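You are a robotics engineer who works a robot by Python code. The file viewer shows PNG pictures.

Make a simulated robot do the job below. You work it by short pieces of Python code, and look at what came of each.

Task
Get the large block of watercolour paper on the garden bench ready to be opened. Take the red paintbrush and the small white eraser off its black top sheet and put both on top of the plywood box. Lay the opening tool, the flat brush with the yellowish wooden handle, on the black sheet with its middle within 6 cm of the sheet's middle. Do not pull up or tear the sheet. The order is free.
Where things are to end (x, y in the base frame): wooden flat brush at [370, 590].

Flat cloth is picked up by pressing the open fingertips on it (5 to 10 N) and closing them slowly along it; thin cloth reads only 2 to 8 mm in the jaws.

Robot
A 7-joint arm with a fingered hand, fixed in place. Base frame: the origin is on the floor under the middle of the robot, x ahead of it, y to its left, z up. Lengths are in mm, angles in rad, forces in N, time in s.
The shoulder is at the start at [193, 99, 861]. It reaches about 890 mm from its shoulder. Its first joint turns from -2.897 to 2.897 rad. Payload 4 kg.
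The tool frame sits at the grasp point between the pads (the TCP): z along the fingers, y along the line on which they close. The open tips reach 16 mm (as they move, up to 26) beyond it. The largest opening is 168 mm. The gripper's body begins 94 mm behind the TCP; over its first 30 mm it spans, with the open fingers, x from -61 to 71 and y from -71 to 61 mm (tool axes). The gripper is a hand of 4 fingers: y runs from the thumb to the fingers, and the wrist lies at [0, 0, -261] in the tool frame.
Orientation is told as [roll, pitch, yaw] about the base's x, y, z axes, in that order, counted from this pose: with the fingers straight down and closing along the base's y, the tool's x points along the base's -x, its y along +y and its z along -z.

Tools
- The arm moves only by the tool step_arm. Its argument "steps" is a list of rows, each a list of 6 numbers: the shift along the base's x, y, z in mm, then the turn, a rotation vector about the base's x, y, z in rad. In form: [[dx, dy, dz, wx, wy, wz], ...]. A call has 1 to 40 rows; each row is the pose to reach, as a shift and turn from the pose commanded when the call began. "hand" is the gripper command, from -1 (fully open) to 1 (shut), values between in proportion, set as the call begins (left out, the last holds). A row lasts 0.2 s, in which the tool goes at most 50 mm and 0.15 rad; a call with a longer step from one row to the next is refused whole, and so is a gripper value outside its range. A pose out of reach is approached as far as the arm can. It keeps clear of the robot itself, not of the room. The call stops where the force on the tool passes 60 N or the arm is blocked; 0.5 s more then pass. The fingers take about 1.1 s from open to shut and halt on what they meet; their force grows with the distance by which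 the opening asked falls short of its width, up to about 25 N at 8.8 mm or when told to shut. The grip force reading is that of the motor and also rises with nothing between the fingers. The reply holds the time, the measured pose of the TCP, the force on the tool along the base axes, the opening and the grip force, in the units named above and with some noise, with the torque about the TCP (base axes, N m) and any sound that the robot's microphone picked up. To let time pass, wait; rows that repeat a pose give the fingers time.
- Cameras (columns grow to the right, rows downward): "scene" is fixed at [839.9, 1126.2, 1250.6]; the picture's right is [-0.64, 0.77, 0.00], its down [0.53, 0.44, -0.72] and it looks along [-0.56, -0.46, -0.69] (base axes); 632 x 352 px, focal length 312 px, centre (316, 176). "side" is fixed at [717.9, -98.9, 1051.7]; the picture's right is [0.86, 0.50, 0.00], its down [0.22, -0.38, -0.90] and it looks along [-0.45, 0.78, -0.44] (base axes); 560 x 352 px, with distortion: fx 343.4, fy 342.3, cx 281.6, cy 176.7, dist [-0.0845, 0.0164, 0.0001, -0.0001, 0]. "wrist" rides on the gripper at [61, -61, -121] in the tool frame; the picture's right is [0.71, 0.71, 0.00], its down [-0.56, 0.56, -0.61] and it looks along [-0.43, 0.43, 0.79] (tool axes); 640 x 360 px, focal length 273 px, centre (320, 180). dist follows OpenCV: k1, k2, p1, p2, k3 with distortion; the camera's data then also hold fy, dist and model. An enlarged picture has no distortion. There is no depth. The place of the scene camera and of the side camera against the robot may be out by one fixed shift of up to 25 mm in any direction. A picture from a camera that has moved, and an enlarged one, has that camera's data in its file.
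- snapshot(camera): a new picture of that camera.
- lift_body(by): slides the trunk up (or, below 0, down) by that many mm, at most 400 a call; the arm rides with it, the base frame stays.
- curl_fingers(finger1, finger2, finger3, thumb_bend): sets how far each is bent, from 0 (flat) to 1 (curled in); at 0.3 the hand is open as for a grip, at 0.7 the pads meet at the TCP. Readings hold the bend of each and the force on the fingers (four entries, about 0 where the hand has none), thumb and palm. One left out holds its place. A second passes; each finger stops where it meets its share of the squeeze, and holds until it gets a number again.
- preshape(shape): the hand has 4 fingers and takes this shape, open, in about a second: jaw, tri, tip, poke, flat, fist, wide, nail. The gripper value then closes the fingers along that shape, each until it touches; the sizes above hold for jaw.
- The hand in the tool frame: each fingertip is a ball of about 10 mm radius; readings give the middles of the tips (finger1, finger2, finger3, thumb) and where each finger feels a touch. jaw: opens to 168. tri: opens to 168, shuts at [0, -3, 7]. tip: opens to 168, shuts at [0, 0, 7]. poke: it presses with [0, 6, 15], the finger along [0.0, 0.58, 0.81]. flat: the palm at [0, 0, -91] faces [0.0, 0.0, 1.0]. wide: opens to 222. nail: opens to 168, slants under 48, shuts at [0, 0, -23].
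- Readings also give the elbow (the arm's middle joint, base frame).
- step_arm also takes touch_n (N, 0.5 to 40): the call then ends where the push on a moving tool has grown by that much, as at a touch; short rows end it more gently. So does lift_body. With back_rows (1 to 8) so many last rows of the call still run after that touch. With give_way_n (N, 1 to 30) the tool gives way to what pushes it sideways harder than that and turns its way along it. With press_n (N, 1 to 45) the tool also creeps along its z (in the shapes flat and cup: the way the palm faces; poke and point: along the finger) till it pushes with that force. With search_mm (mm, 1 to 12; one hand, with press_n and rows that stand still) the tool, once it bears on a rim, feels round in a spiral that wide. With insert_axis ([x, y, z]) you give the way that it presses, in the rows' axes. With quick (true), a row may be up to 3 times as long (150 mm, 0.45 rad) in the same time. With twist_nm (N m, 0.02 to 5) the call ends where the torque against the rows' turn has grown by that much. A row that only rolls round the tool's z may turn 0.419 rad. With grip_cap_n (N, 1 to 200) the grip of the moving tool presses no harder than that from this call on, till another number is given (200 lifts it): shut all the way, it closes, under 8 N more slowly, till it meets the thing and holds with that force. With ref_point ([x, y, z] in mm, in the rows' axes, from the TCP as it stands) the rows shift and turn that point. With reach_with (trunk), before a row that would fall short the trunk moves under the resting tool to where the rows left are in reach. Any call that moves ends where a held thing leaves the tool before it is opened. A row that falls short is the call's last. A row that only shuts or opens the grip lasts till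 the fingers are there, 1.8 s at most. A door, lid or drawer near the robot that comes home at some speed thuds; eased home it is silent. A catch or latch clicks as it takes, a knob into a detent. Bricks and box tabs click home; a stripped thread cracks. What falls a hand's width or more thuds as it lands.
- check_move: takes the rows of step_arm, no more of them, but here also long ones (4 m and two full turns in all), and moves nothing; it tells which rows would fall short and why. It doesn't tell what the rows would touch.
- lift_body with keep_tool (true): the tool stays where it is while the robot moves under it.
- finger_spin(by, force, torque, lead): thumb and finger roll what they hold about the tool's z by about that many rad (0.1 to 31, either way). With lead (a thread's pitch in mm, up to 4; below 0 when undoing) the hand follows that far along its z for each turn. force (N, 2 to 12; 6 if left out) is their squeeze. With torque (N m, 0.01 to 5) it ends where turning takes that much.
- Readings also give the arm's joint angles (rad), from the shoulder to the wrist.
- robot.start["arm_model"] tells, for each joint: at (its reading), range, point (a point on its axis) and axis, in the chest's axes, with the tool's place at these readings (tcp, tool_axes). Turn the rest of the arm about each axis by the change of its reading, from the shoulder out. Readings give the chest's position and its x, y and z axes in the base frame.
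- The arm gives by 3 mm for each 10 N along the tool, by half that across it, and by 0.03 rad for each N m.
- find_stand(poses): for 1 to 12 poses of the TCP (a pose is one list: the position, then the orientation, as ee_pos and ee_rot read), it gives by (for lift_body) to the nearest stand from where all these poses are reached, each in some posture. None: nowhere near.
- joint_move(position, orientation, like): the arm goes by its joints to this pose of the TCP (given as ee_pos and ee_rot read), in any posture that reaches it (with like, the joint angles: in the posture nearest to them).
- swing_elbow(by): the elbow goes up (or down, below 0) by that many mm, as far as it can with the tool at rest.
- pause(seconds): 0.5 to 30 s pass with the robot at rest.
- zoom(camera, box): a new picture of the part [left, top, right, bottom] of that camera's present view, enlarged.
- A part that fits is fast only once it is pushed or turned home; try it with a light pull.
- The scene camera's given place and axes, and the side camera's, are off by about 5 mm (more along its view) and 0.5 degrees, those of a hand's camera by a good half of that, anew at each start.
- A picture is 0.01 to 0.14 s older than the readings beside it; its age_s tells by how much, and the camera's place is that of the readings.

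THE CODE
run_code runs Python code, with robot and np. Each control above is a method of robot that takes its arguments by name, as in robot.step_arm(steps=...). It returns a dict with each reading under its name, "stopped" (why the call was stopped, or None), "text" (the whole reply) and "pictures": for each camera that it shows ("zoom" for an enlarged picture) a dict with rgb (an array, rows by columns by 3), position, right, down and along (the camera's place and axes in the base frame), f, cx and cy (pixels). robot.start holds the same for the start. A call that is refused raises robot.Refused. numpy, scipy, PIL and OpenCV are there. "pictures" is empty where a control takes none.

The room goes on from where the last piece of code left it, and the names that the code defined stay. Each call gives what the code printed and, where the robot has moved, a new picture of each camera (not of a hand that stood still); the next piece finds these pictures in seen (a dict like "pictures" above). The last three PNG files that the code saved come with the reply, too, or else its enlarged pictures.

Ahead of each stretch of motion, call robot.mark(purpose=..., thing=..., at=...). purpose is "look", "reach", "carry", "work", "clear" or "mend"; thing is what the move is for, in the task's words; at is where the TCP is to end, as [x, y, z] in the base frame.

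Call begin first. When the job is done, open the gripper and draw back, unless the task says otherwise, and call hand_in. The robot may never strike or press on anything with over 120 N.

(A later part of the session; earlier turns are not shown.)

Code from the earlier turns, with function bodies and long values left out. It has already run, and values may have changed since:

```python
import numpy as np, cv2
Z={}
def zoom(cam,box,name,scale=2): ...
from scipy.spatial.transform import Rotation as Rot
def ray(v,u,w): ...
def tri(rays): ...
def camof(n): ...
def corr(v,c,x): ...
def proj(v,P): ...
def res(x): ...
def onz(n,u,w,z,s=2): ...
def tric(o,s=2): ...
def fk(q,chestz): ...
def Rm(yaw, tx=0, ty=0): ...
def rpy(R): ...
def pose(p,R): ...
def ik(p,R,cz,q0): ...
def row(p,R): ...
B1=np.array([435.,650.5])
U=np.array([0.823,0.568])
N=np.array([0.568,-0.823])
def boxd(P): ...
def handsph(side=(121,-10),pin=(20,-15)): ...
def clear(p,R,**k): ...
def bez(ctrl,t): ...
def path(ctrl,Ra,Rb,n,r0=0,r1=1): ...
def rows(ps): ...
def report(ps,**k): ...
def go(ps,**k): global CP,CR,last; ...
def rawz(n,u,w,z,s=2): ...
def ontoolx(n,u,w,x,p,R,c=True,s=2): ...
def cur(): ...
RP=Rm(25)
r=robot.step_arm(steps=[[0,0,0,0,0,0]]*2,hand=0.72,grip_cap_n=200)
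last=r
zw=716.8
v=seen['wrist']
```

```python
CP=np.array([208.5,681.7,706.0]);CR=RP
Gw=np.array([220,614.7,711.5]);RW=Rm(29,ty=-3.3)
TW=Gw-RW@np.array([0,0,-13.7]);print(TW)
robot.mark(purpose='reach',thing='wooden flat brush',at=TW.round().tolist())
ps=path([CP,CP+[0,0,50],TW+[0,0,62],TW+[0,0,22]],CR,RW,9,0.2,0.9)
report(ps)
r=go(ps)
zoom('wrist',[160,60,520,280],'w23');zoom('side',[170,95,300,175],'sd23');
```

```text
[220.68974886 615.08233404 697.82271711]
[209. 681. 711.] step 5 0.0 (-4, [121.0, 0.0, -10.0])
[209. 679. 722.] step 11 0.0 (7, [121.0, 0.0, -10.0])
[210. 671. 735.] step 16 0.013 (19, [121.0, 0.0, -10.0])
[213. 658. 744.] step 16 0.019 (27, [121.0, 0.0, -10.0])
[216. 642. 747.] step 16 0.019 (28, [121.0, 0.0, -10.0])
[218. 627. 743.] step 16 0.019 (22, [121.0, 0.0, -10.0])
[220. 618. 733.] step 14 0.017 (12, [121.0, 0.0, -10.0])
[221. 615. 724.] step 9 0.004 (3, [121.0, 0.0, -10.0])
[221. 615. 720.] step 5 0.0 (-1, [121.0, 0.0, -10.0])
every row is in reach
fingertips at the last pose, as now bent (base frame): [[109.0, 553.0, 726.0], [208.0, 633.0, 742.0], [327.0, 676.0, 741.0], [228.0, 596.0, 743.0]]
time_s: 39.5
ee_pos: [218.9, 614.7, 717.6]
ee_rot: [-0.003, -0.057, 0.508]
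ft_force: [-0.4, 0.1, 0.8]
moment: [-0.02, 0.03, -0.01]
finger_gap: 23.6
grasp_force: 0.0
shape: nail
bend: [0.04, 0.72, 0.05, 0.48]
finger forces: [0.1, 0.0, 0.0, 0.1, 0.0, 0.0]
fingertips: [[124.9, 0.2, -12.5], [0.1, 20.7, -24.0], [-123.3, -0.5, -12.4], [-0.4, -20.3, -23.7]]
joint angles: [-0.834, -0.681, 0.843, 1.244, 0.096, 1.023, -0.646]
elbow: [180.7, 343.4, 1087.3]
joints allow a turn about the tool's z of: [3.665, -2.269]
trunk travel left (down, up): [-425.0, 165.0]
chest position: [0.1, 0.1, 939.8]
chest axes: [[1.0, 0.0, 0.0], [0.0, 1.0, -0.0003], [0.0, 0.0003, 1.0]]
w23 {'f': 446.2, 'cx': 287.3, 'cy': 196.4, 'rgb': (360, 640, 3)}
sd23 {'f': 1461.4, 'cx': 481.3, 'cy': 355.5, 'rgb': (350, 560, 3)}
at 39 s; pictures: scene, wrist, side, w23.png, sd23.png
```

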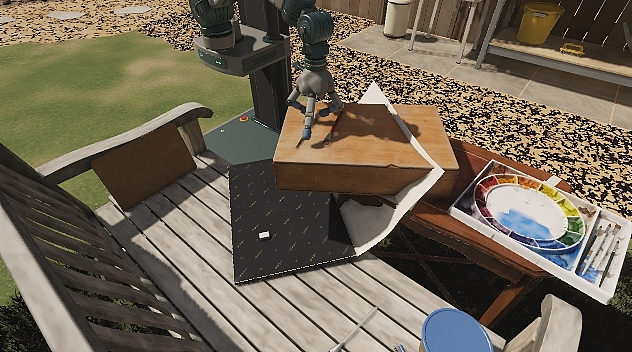

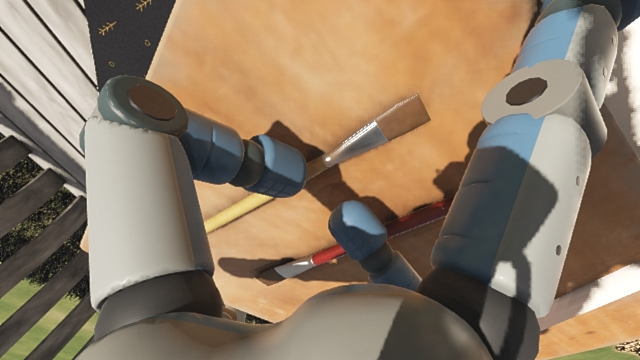

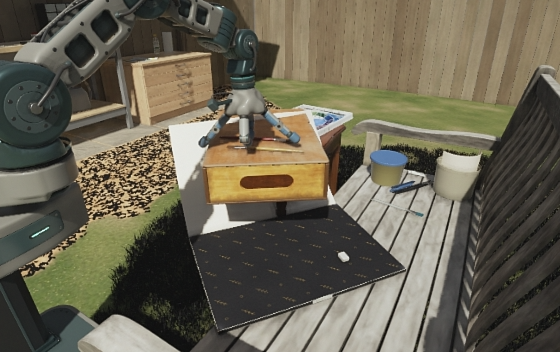

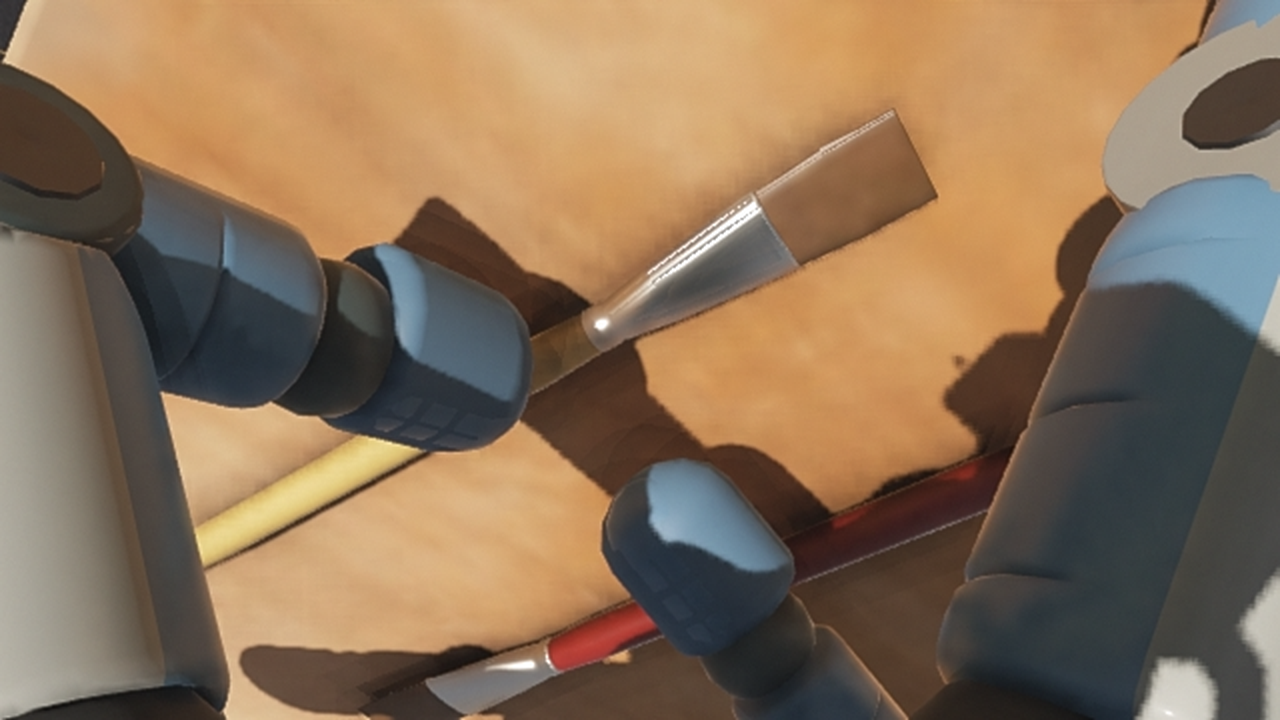

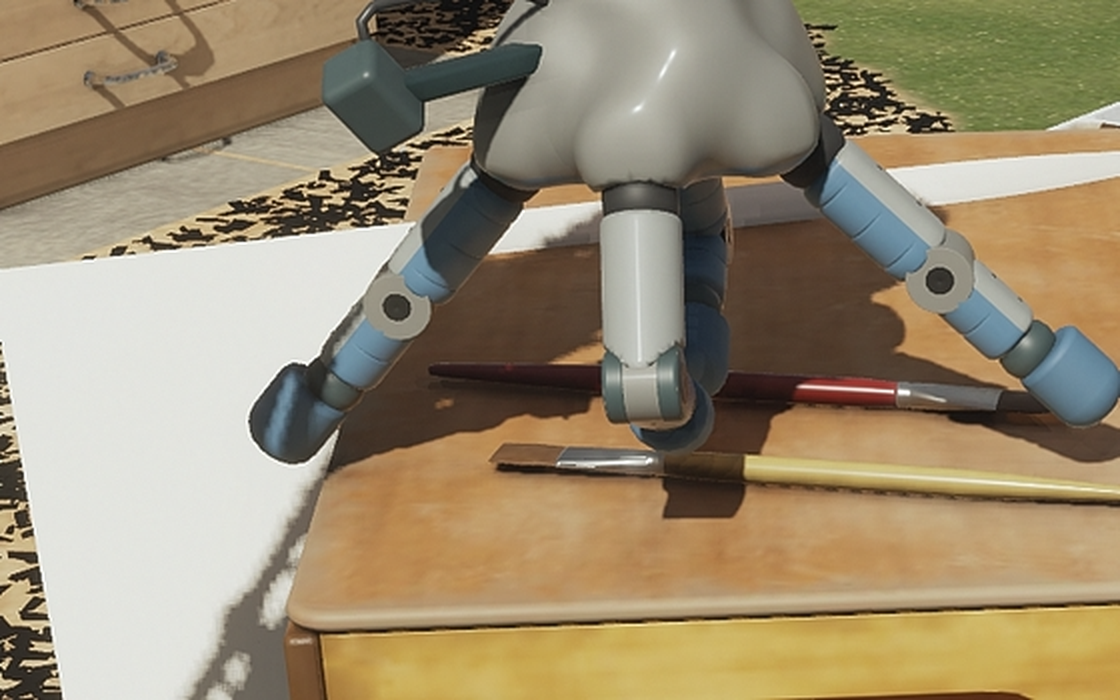

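```python
nk=rawz('w23',592,331,716.8);print(nk.round(1),rawz('w23',205,545,716.8).round(1),rawz('w23',915,155,715).round(1),'TCP offset',(np.array(last['ee_pos'])-CP).round(1))
wd=np.array([0.941,0.339,0]);wn=np.array([-0.339,0.941,0])
lat=(nk-Gw)@wn;print('lateral',lat,'along',(Gw-nk)@wd)
TW2=TW+wn*np.clip(lat,-3,3)
r=go([(TW2+[0,0,z],RW) for z in(18,13,9,5,3,1,-1,-3,-5)],touch_n=4)
zoom('wrist',[200,90,460,270],'w24');zoom('side',[190,110,310,180],'sd24');
```

```text
[214.2 612.3 716.8] [307.6 646.  716.8] [161.9 594.9 715. ] TCP offset [-1.8 -0.4 -2.2]
lateral -0.30397531058838956 along 6.2473110113362464
time_s: 41.5
ee_pos: [218.4, 613.2, 700.3]
ee_rot: [0.0, -0.05, 0.51]
ft_force: [-3.3, -1.7, 0.9]
moment: [0.0, -0.01, 0.01]
finger_gap: 23.6
grasp_force: 0.0
shape: nail
bend: [0.02, 0.72, 0.05, 0.48]
finger forces: [2.9, 0.0, 0.7, 0.1, 0.0, 0.0]
fingertips: [[126.3, 0.6, -14.6], [0.1, 20.7, -24.0], [-124.6, -0.6, -12.9], [-0.4, -20.3, -23.7]]
touch: [[114.2, 0.6, -16.1], -, [-123.9, 0.0, -5.0], -]
joint angles: [-0.833, -0.681, 0.874, 1.253, 0.08, 0.986, -0.635]
elbow: [185.9, 347.0, 1080.2]
joints allow a turn about the tool's z of: [3.665, -2.269]
trunk travel left (down, up): [-425.0, 165.0]
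chest position: [-0.1, -0.1, 939.8]
chest axes: [[1.0, 0.0002, 0.0002], [-0.0002, 1.0, 0.0], [-0.0002, 0.0, 1.0]]
stopped in row 8: the force on the tool changed by as much as was asked; the commanded pose now lies on the row's line, as far along as the tool got
w24 {'f': 545.3, 'cx': 300.0, 'cy': 180.0, 'rgb': (360, 640, 3)}
sd24 {'f': 1589.9, 'cx': 427.9, 'cy': 323.6, 'rgb': (350, 560, 3)}
at 41 s; pictures: scene, wrist, side, w24.png, sd24.png
```

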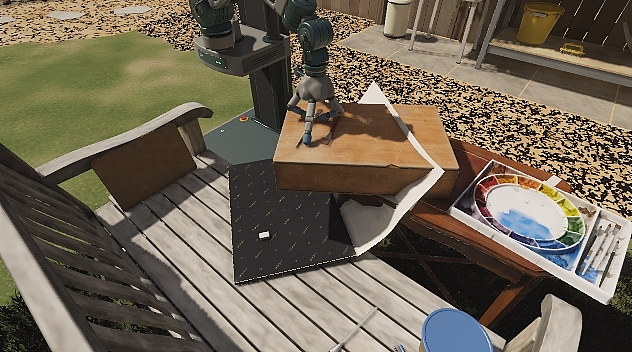

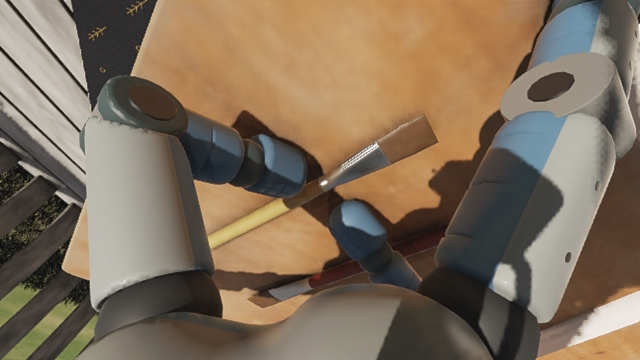

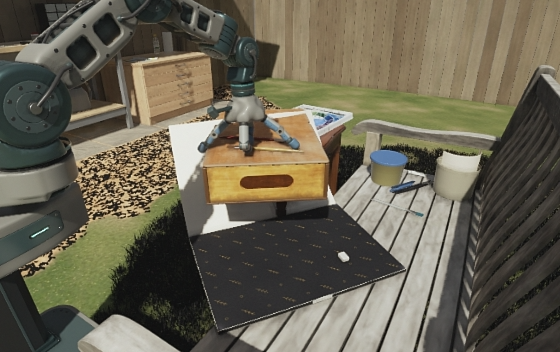

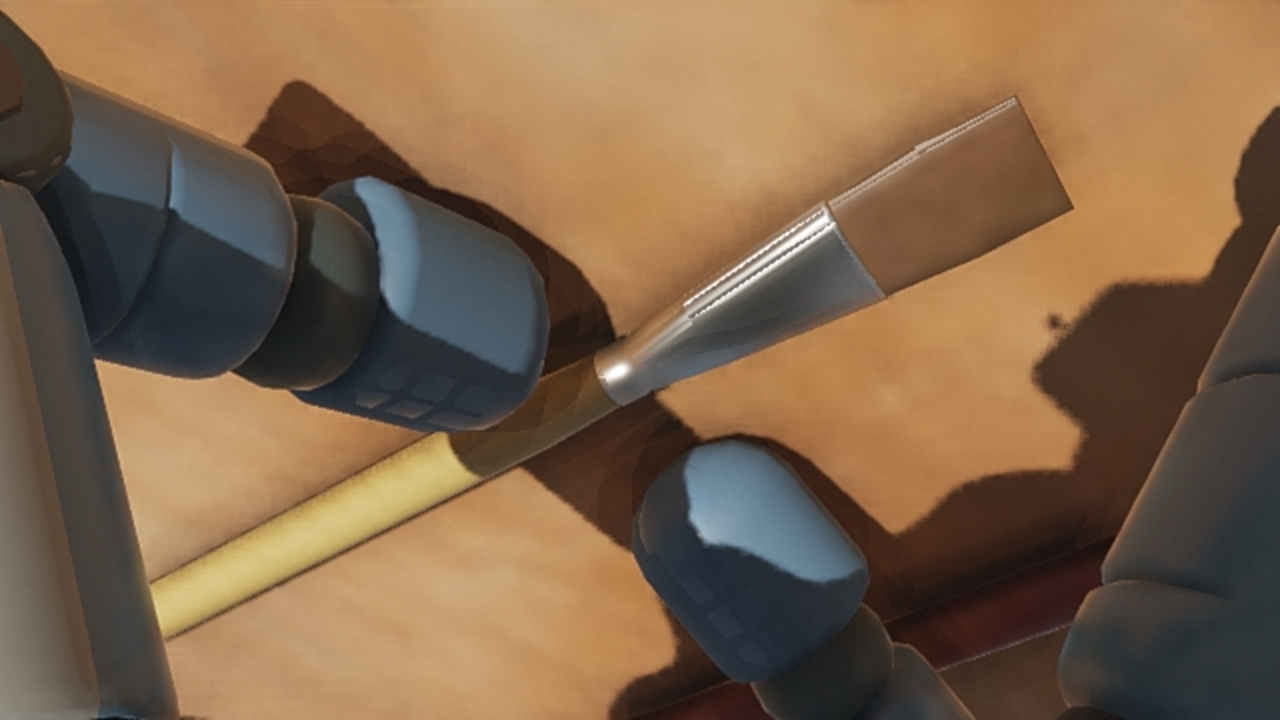

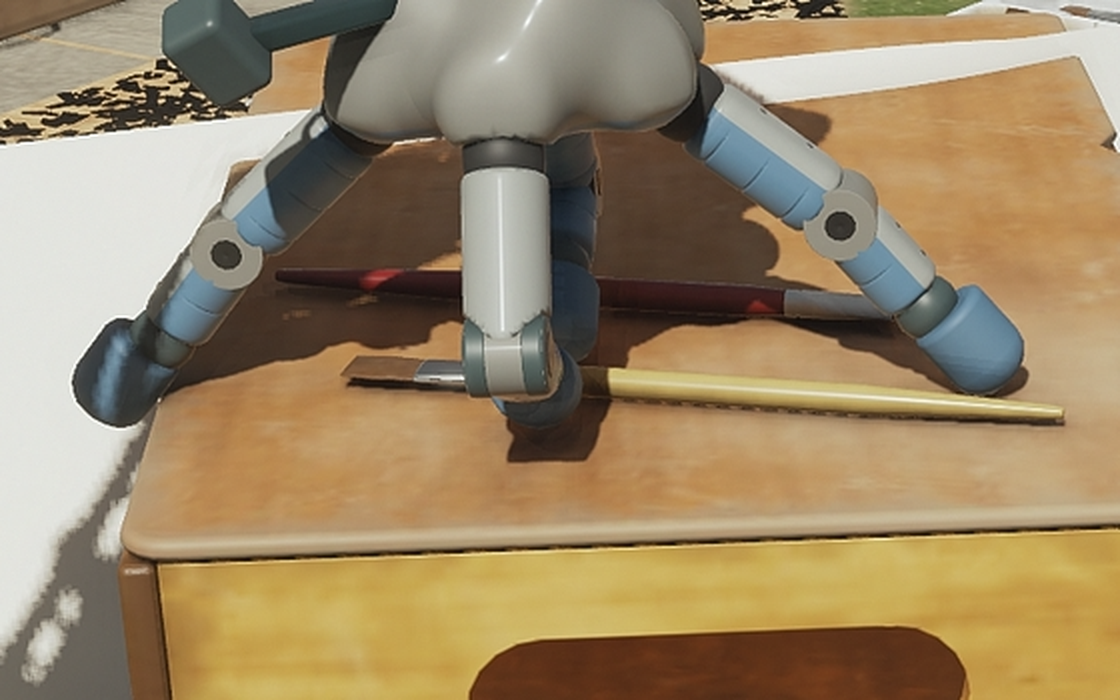

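```python
yax=RW[:,1]
st=[[-1.4*f,-0.5*f,z]+list(-0.010*f*yax) for z,f in((-2.5,.7),(-3.8,1),(-4,1),(-4,1),(-4,1),(-4,1))]
print(Rot.from_rotvec(-0.01*yax).apply(RW[:,0])[2]-RW[2,0])
r=robot.step_arm(steps=[[float(a) for a in s] for s in st],hand=1,grip_cap_n=5);print(r['text']);last=r
zoom('wrist',[200,90,460,270],'w25');
```

```text
-0.00998037359930641
time_s: 43.2
ee_pos: [216.9, 614.9, 699.5]
ee_rot: [0.005, -0.072, 0.51]
ft_force: [-2.1, -1.4, 7.3]
mean force: [-1.24, -1.4, 6.0]
moment: [0.01, -0.02, 0.09]
finger_gap: 1.5
grasp_force: 5.5
shape: nail
bend: [0.01, 0.77, 0.06, 0.57]
finger forces: [5.8, 3.7, 3.8, 0.1, 4.4, 0.0]
fingertips: [[126.3, 0.6, -14.6], [-0.1, 10.3, -23.4], [-122.3, -0.9, -11.3], [-0.2, -10.7, -23.2]]
touch: [[114.0, 1.5, -18.9], [2.2, 4.2, -17.1], [-122.5, 0.1, -3.9], [-4.1, -4.1, -15.7]]
joint angles: [-0.827, -0.7, 0.866, 1.274, 0.101, 0.958, -0.641]
elbow: [182.6, 347.1, 1082.4]
joints allow a turn about the tool's z of: [3.665, -2.269]
trunk travel left (down, up): [-425.0, 165.0]
chest position: [-0.2, -0.5, 939.9]
chest axes: [[1.0, 0.0001, 0.0003], [-0.0001, 1.0, 0.0004], [-0.0003, -0.0004, 1.0]]
w25 {'f': 545.3, 'cx': 300.0, 'cy': 180.0, 'rgb': (360, 640, 3)}
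at 43 s; pictures: scene, wrist, side, w25.png
```

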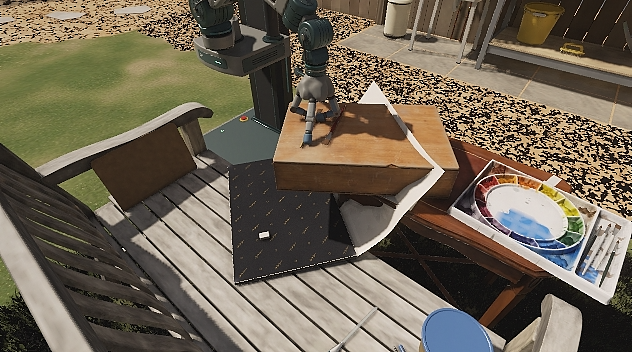

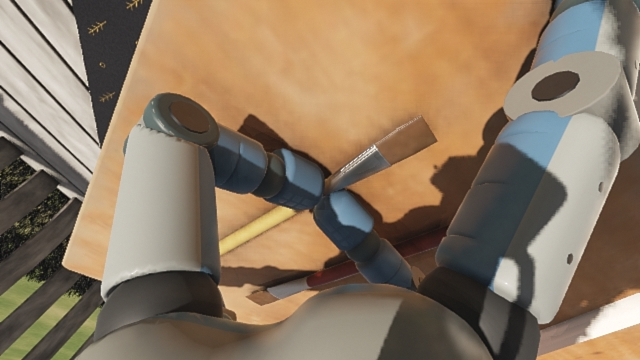

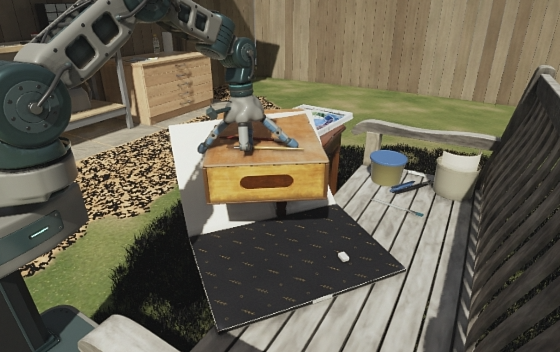

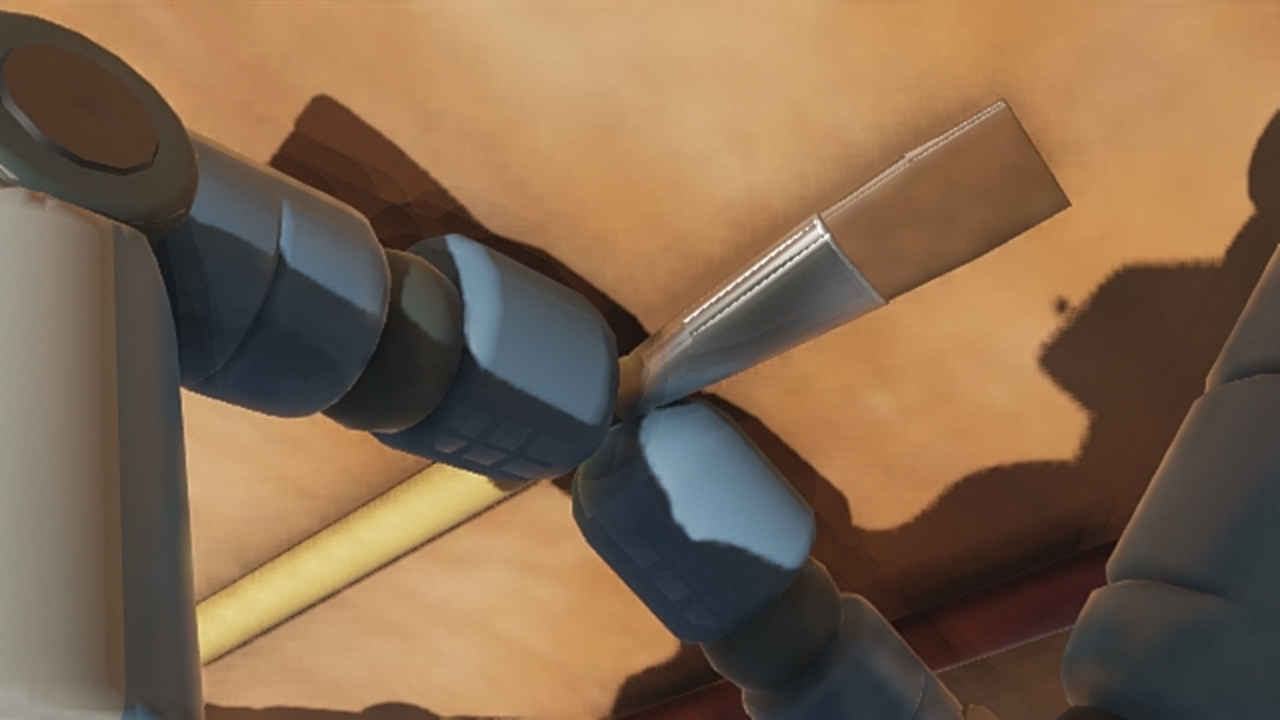

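```python
robot.mark(purpose='carry',thing='wooden flat brush',at=[375,545,432])
r=robot.step_arm(steps=[[0,0,z,0,0,0] for z in(3,7,13,20,28,36)]);print(r['text']);last=r
zoom('side',[190,100,320,180],'sd26');zoom('wrist',[200,90,460,270],'w26');
```

```text
time_s: 44.9
ee_pos: [218.1, 615.7, 729.6]
ee_rot: [0.004, -0.07, 0.511]
ft_force: [0.3, 0.1, -0.5]
moment: [0.02, 0.02, -0.01]
finger_gap: 1.4
grasp_force: 2.9
shape: nail
bend: [0.15, 0.77, 0.19, 0.57]
finger forces: [0.0, 4.0, 0.5, 0.0, 4.9, 0.1]
fingertips: [[112.7, -0.3, -4.0], [0.2, 9.9, -23.0], [-108.4, 0.4, -0.2], [-0.2, -10.7, -23.2]]
touch: [-, [1.4, 3.6, -17.7], [-102.2, -9.0, -8.1], [-4.8, -5.2, -14.8]]
joint angles: [-0.834, -0.691, 0.81, 1.258, 0.115, 1.03, -0.656]
elbow: [180.7, 338.1, 1096.5]
joints allow a turn about the tool's z of: [3.665, -2.269]
trunk travel left (down, up): [-425.0, 165.0]
chest position: [0.1, 0.1, 939.8]
chest axes: [[1.0, -0.0002, 0.0], [0.0002, 1.0, -0.0003], [0.0, 0.0003, 1.0]]
sd26 {'f': 1466.3, 'cx': 395.1, 'cy': 333.8, 'rgb': (350, 560, 3)}
w26 {'f': 545.3, 'cx': 300.0, 'cy': 180.0, 'rgb': (360, 640, 3)}
at 45 s; pictures: scene, wrist, side, sd26.png, w26.png
```

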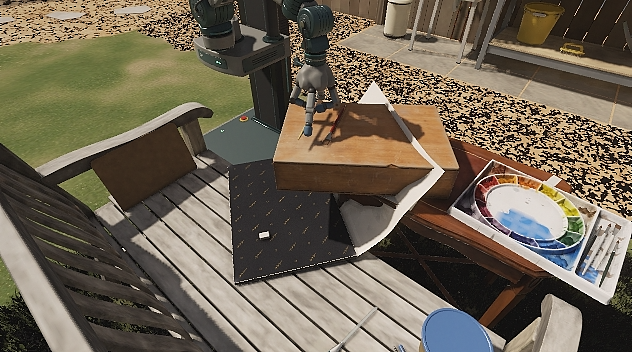

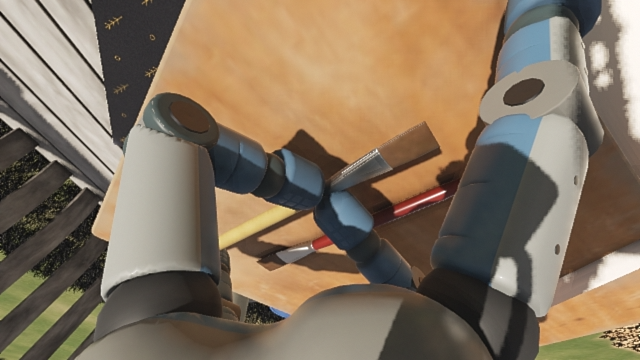

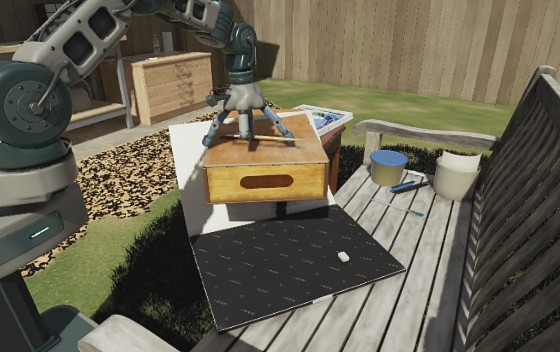

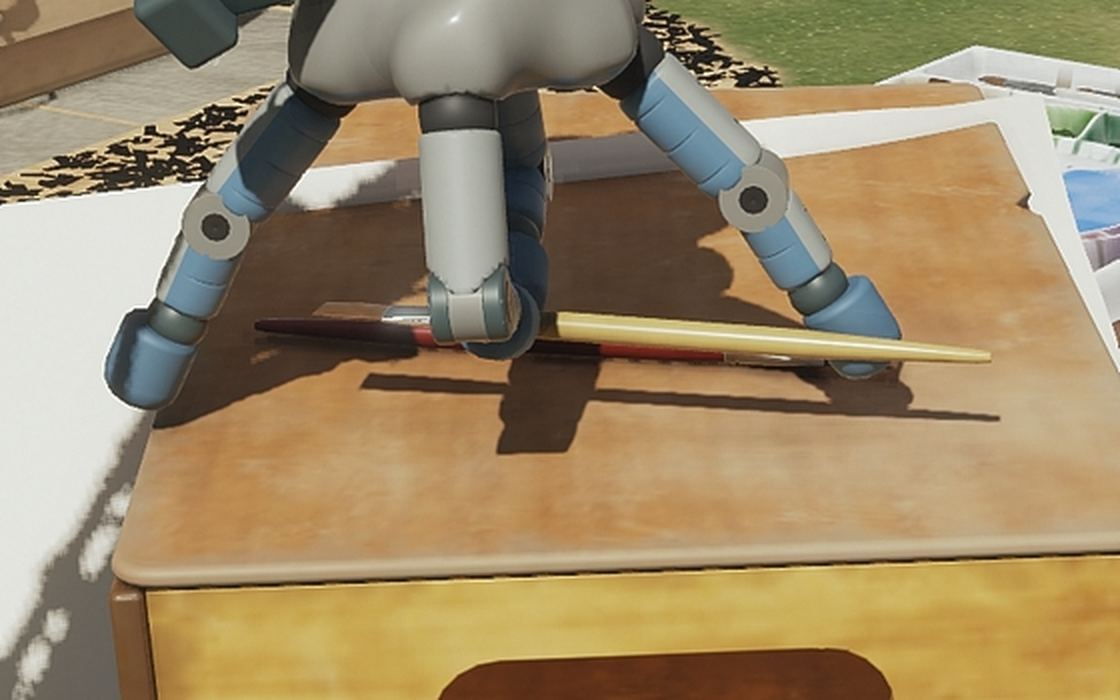

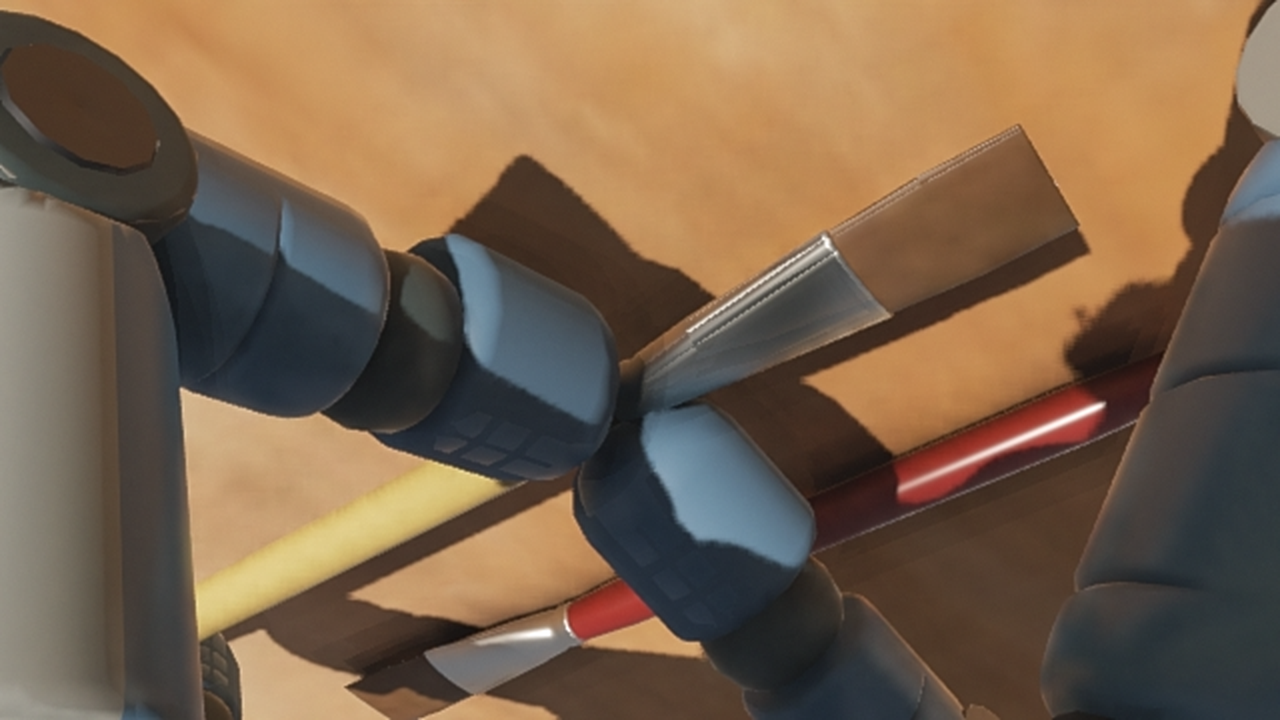

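```python
B1=np.array([436.5,652.])
EXTRA=[([-149,-18,-5],4),([-100,-12,-9],6),([58,7,-22],11)]
_hs=handsph
def handsph(side=(121,-10),pin=(20,-15),extra=()):
    c,r_=_hs(side,pin)
    if len(extra): c=np.vstack([c,[e[0] for e in extra]]);r_=np.r_[r_,[e[1] for e in extra]]
    return c,r_
CP=np.array([218.3,615.6,731.0]);CR=Rm(29,ty=-3.9)
RS=Rm(79,tx=-10);print(RS.round(2))
mid_t=np.array([-45.5,-5.6,-13.7])
M=np.array([370,590,440.])+13*np.r_[N,0]
TS=M-RS@mid_t;print('TCP',TS.round(1),clear(TS,RS,extra=EXTRA),'tip',(TS+RS@np.array([-149,-18,-5])).round())
P1=np.array([372,462,748.])
ps=path([CP,CP+[5,-5,50],[345,490,790],P1],CR,RS,13,0.1,1.0)
report(ps,side=(110,0),extra=EXTRA)
for z in(720,690,660,638):print(z,clear(np.r_[P1[:2],z],RS,side=(110,0),extra=EXTRA))
H=np.r_[TS[:2],452]
for p,R in path([P1-[0,0,110],[372,462,540],[TS[0],TS[1],530],H],RS,RS,11):print(p.round(),clear(p,R,side=(110,0),extra=EXTRA))
print(ik(TS,RS,830,np.array(last['joint angles'])))
```

```text
[[-0.19 -0.97 -0.17]
 [-0.98  0.19  0.03]
 [ 0.    0.17 -0.98]]
TCP [361.  536.1 427.5] (28, [0.0, 0.0, -115.0]) tip [408. 679. 429.]
[220. 614. 738.] step 7 0.0 (6, [110.0, 0.0, 0.0])
[227. 607. 749.] step 15 0.0 (17, [110.0, 0.0, 0.0])
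[240. 594. 760.] step 22 0.086 (29, [110.0, 0.0, 0.0])
[255. 579. 767.] step 22 0.093 (38, [110.0, 0.0, 0.0])
[271. 564. 772.] step 22 0.093 (43, [110.0, 0.0, 0.0])
[286. 548. 774.] step 22 0.093 (51, [-110.0, 0.0, 0.0])
[302. 532. 775.] step 22 0.093 (51, [-110.0, 0.0, 0.0])
[318. 517. 774.] step 22 0.093 (50, [-110.0, 0.0, 0.0])
[333. 501. 771.] step 22 0.093 (47, [-110.0, 0.0, 0.0])
[349. 486. 766.] step 22 0.093 (46, [-110.0, 0.0, 0.0])
[361. 473. 759.] step 19 0.08 (45, [-110.0, 0.0, 0.0])
[369. 465. 752.] step 13 0.053 (43, [-110.0, 0.0, 0.0])
[372. 462. 748.] step 6 0.027 (42, [-110.0, 0.0, 0.0])
every row is in reach
fingertips at the last pose, as now bent (base frame): [[351.0, 350.0, 753.0], [366.0, 462.0, 774.0], [392.0, 567.0, 751.0], [385.0, 458.0, 770.0]]
720 (27, [-149.0, -18.0, -5.0])
690 (25, [-149.0, -18.0, -5.0])
660 (25, [-149.0, -18.0, -5.0])
638 (25, [-149.0, -18.0, -5.0])
[372. 462. 630.] (25, [-149.0, -18.0, -5.0])
[372. 464. 615.] (23, [-149.0, -18.0, -5.0])
[371. 469. 592.] (19, [-149.0, -18.0, -5.0])
[370. 478. 570.] (25, [-110.0, 0.0, 0.0])
[368. 490. 550.] (25, [-94.0, 0.0, -25.0])
[366. 504. 531.] (23, [-78.0, 0.0, -50.0])
[364. 518. 512.] (23, [-61.0, 0.0, -75.0])
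[362. 529. 491.] (14, [0.0, 0.0, -115.0])
[361. 534. 472.] (10, [0.0, 0.0, -115.0])
[361. 536. 459.] (12, [0.0, 0.0, -115.0])
[361. 536. 452.] (14, [0.0, 0.0, -115.0])
(array([-0.54152545, -0.56114819,  1.30708968,  1.06647639, -0.2423482 ,
        0.80143453, -1.67528829]), np.float64(0.021120942003127138))
at 45 s; pictures: scene, wrist, side
```

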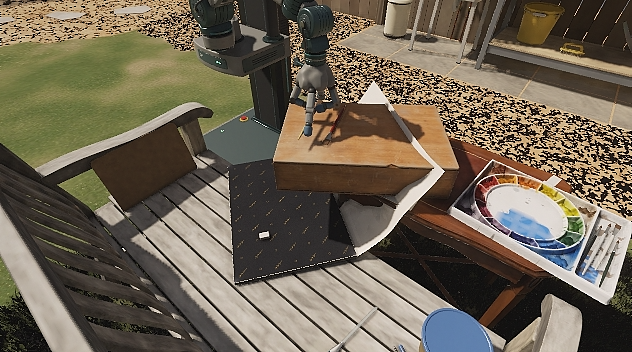

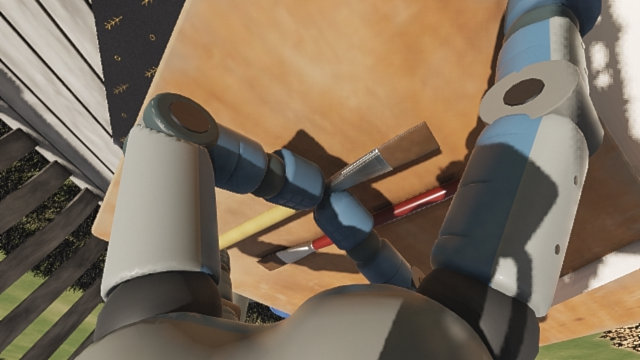

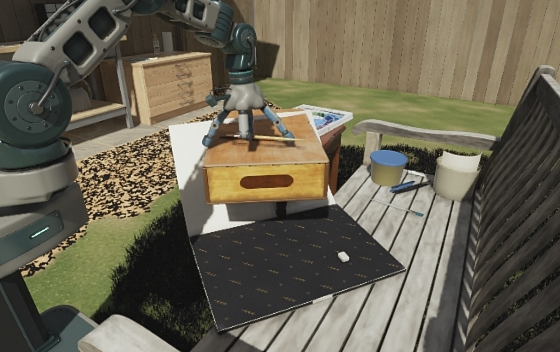

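```python
zoom('scene',[170,0,330,130],'sc27');zoom('side',[0,130,200,352],'sd27')
print('armrest front-left',tric([('sc0',211*2,109*2),('sd8',570,511)]))
print('armrest front-right',tric([('sc0',196*2,103*2),('sd8',385,640)]))
M=np.array([370,590,440.])+22*np.r_[N,0]
TS=M-RS@mid_t;P1=np.array([378,456,748.]);H=np.r_[TS[:2]+3*N,450]
print(TS,clear(TS,RS,extra=EXTRA))
for p,R in path([P1-[0,0,110],[378,456,530],[TS[0]+8,TS[1]-22,490],H],RS,RS,11):print(p.round(),clear(p,R,side=(110,0),extra=EXTRA))
```

```text
sc27 {'f': 844.5, 'cx': 494.7, 'cy': 476.6, 'rgb': (352, 632, 3)}
sd27 {'f': 502.4, 'cx': 448.7, 'cy': 72.6, 'rgb': (350, 560, 3)}
armrest front-left (array([277.11269429, 125.31821302, 587.33095477]), [3.5, 3.5])
armrest front-right (array([289.6662649 ,  52.3473746 , 598.98345881]), [2.1, 2.1])
[366.0653205  528.73619094 427.48056358] (35, [0.0, 0.0, -115.0])
[378. 456. 630.] (33, [-149.0, -18.0, -5.0])
[378. 457. 614.] (32, [-149.0, -18.0, -5.0])
[378. 460. 591.] (30, [-149.0, -18.0, -5.0])
[377. 464. 568.] (37, [-149.0, -18.0, -5.0])
[377. 471. 546.] (44, [-94.0, 0.0, -25.0])
[376. 481. 524.] (48, [-78.0, 0.0, -50.0])
[374. 492. 504.] (50, [0.0, 65.0, -50.0])
[372. 505. 484.] (39, [0.0, 0.0, -115.0])
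[370. 516. 467.] (30, [0.0, 0.0, -115.0])
[369. 523. 456.] (27, [0.0, 0.0, -115.0])
[368. 526. 450.] (26, [0.0, 0.0, -115.0])
at 45 s; pictures: sc27.png, sd27.png
```

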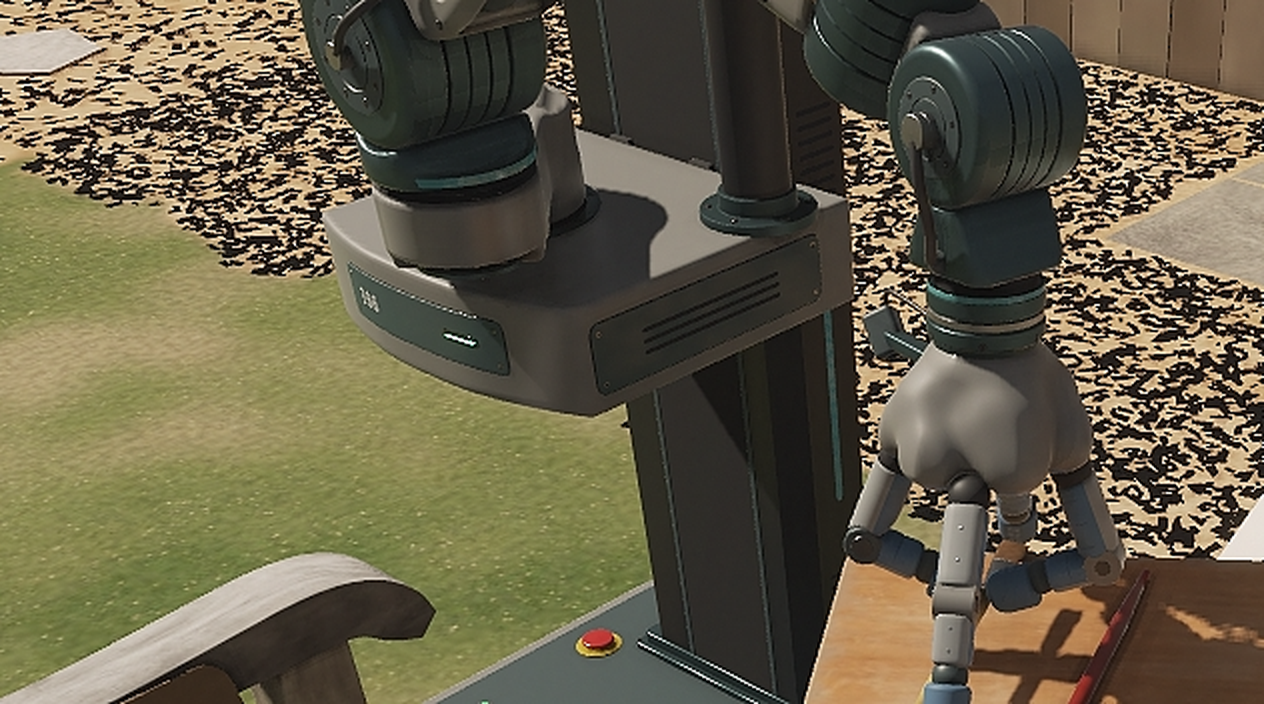

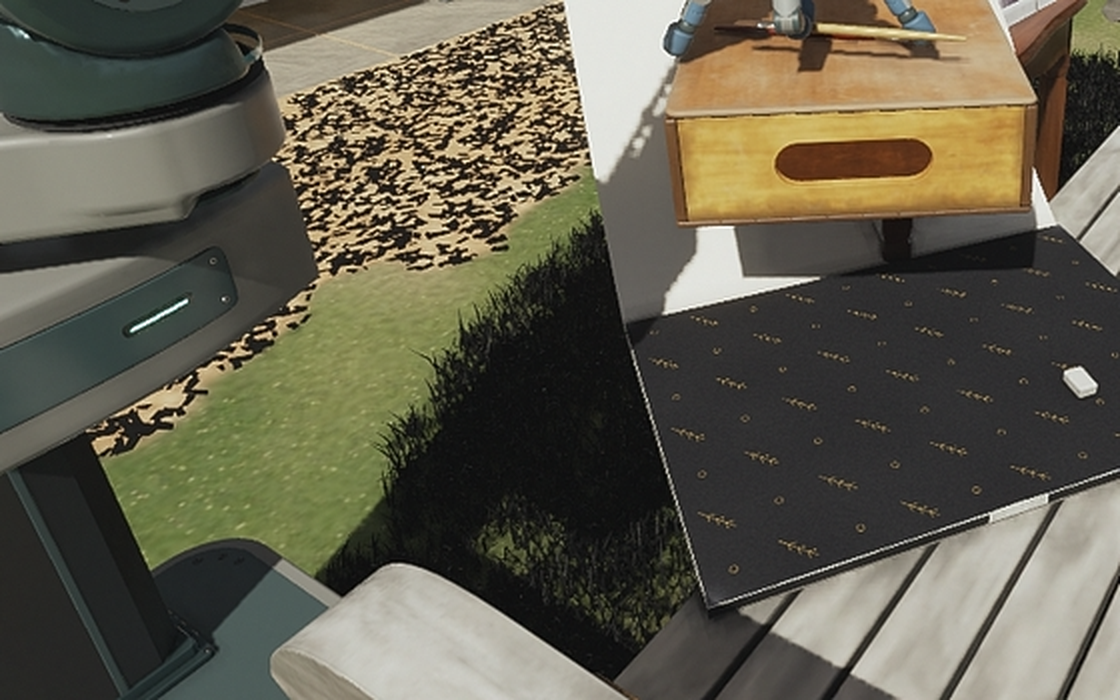

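```python
pc,e=tric([('sc27',592,414),('sd27',318,277)]);print('platform corner',pc.round(),e)
assert pc[0]<200
robot.mark(purpose='carry',thing='wooden flat brush',at=TS.round().tolist())
ps=path([CP,CP+[5,-5,50],[348,486,790],P1],CR,RS,14,0.1,1.0)
r=go(ps)
assert r['stopped'] is None and r['finger forces'][1]>1.5
r=robot.lift_body(by=-110);print(r['text']);last=r
CP=P1-[0,0,110]
```

```text
platform corner [146. 191. 696.] [1.5, 1.5]
time_s: 48.3
ee_pos: [378.3, 454.3, 746.9]
ee_rot: [0.175, -0.001, 1.379]
ft_force: [-0.1, -0.1, -0.4]
moment: [-0.01, 0.02, -0.01]
finger_gap: 1.2
grasp_force: 3.6
shape: nail
bend: [0.21, 0.77, 0.21, 0.57]
finger forces: [0.0, 3.4, 0.2, 0.0, 3.6, 0.0]
fingertips: [[105.0, -0.2, 0.5], [0.2, 9.9, -23.0], [-104.0, -0.4, 0.3], [-0.2, -10.7, -23.2]]
touch: [-, [2.8, 4.2, -17.9], -, [-4.6, -4.2, -15.0]]
joint angles: [-0.319, -0.714, 0.646, 1.501, -0.326, 1.028, -1.639]
elbow: [312.1, 213.0, 1129.8]
joints allow a turn about the tool's z of: [4.887, -2.443]
trunk travel left (down, up): [-425.0, 165.0]
chest position: [0.2, 0.1, 939.8]
chest axes: [[1.0, 0.0, -0.0001], [0.0, 1.0, -0.0004], [0.0001, 0.0004, 1.0]]
time_s: 50.2
ee_pos: [379.7, 454.5, 638.0]
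ee_rot: [0.175, -0.001, 1.379]
ft_force: [0.5, -0.4, -0.7]
moment: [0.0, 0.05, -0.02]
finger_gap: 1.1
grasp_force: 2.6
shape: nail
bend: [0.16, 0.77, 0.11, 0.57]
finger forces: [0.0, 3.4, 0.1, 0.0, 2.9, 0.0]
fingertips: [[110.5, 0.0, -3.3], [0.2, 9.9, -23.0], [-116.0, -0.2, -5.7], [-0.1, -10.4, -23.7]]
touch: [-, [1.9, 3.5, -17.0], -, [-5.4, -3.2, -15.2]]
joint angles: [-0.312, -0.724, 0.648, 1.496, -0.328, 1.03, -1.634]
elbow: [314.0, 212.6, 1020.2]
trunk travel left (down, up): [-315.0, 275.0]
chest position: [-0.5, -0.3, 831.4]
chest axes: [[1.0, 0.0, -0.0001], [0.0, 1.0, -0.0003], [0.0001, 0.0003, 1.0]]
at 50 s; pictures: scene, wrist, side
```

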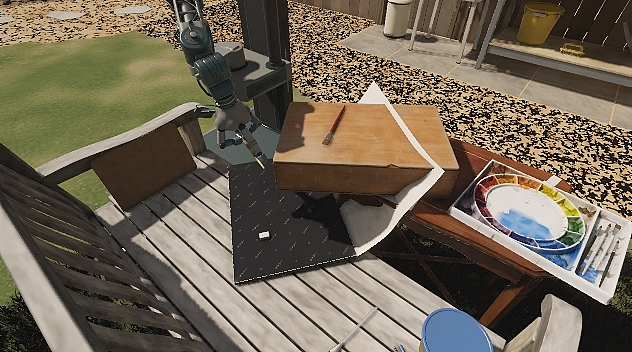

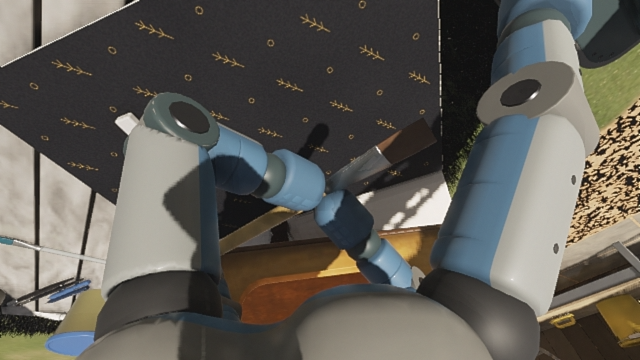

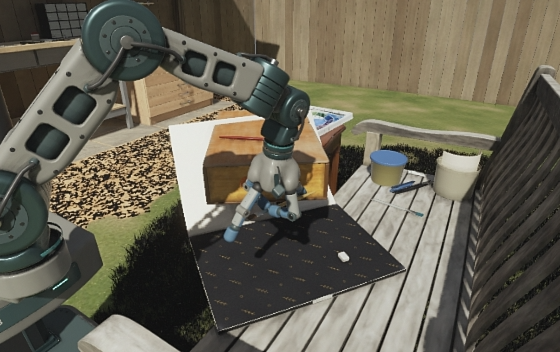

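```python
H=np.r_[TS[:2]+2*N,452]
ps=path([CP,[378,456,530],[TS[0]+8,TS[1]-22,490],H],RS,RS,11)
print(robot.check_move(steps=rows(ps))['text'])
r=go(ps)
zoom('side',[215,170,355,290],'sd28');zoom('scene',[200,110,340,230],'sc28');
```

```text
every row is in reach
fingertips at the last pose, as now bent (base frame): [[347.0, 416.0, 455.0], [362.0, 526.0, 477.0], [390.0, 639.0, 459.0], [381.0, 523.0, 475.0]]
time_s: 52.8
ee_pos: [368.4, 523.8, 451.1]
ee_rot: [0.175, 0.001, 1.379]
ft_force: [-0.1, -0.1, 0.0]
moment: [-0.01, -0.02, 0.03]
finger_gap: 1.6
grasp_force: 3.6
shape: nail
bend: [0.16, 0.77, 0.11, 0.57]
finger forces: [0.2, 3.3, 0.2, 0.0, 2.9, 0.1]
fingertips: [[110.5, 0.0, -3.3], [0.2, 9.9, -23.0], [-116.0, -0.2, -5.7], [-0.4, -9.9, -22.8]]
touch: [-, [3.0, 3.8, -16.6], -, [-4.3, -3.4, -15.6]]
joint angles: [-0.511, -0.572, 1.22, 1.155, -0.244, 0.803, -1.691]
elbow: [323.5, 310.6, 886.5]
joints allow a turn about the tool's z of: [4.887, -1.396]
trunk travel left (down, up): [-315.0, 275.0]
chest position: [-0.5, -0.2, 831.4]
chest axes: [[1.0, 0.0, -0.0001], [0.0, 1.0, -0.0003], [0.0001, 0.0003, 1.0]]
sd28 {'f': 985.9, 'cx': 269.9, 'cy': 19.1, 'rgb': (350, 560, 3)}
sc28 {'f': 914.9, 'cx': 450.9, 'cy': 193.6, 'rgb': (352, 632, 3)}
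at 53 s; pictures: scene, wrist, side, sd28.png, sc28.png
```

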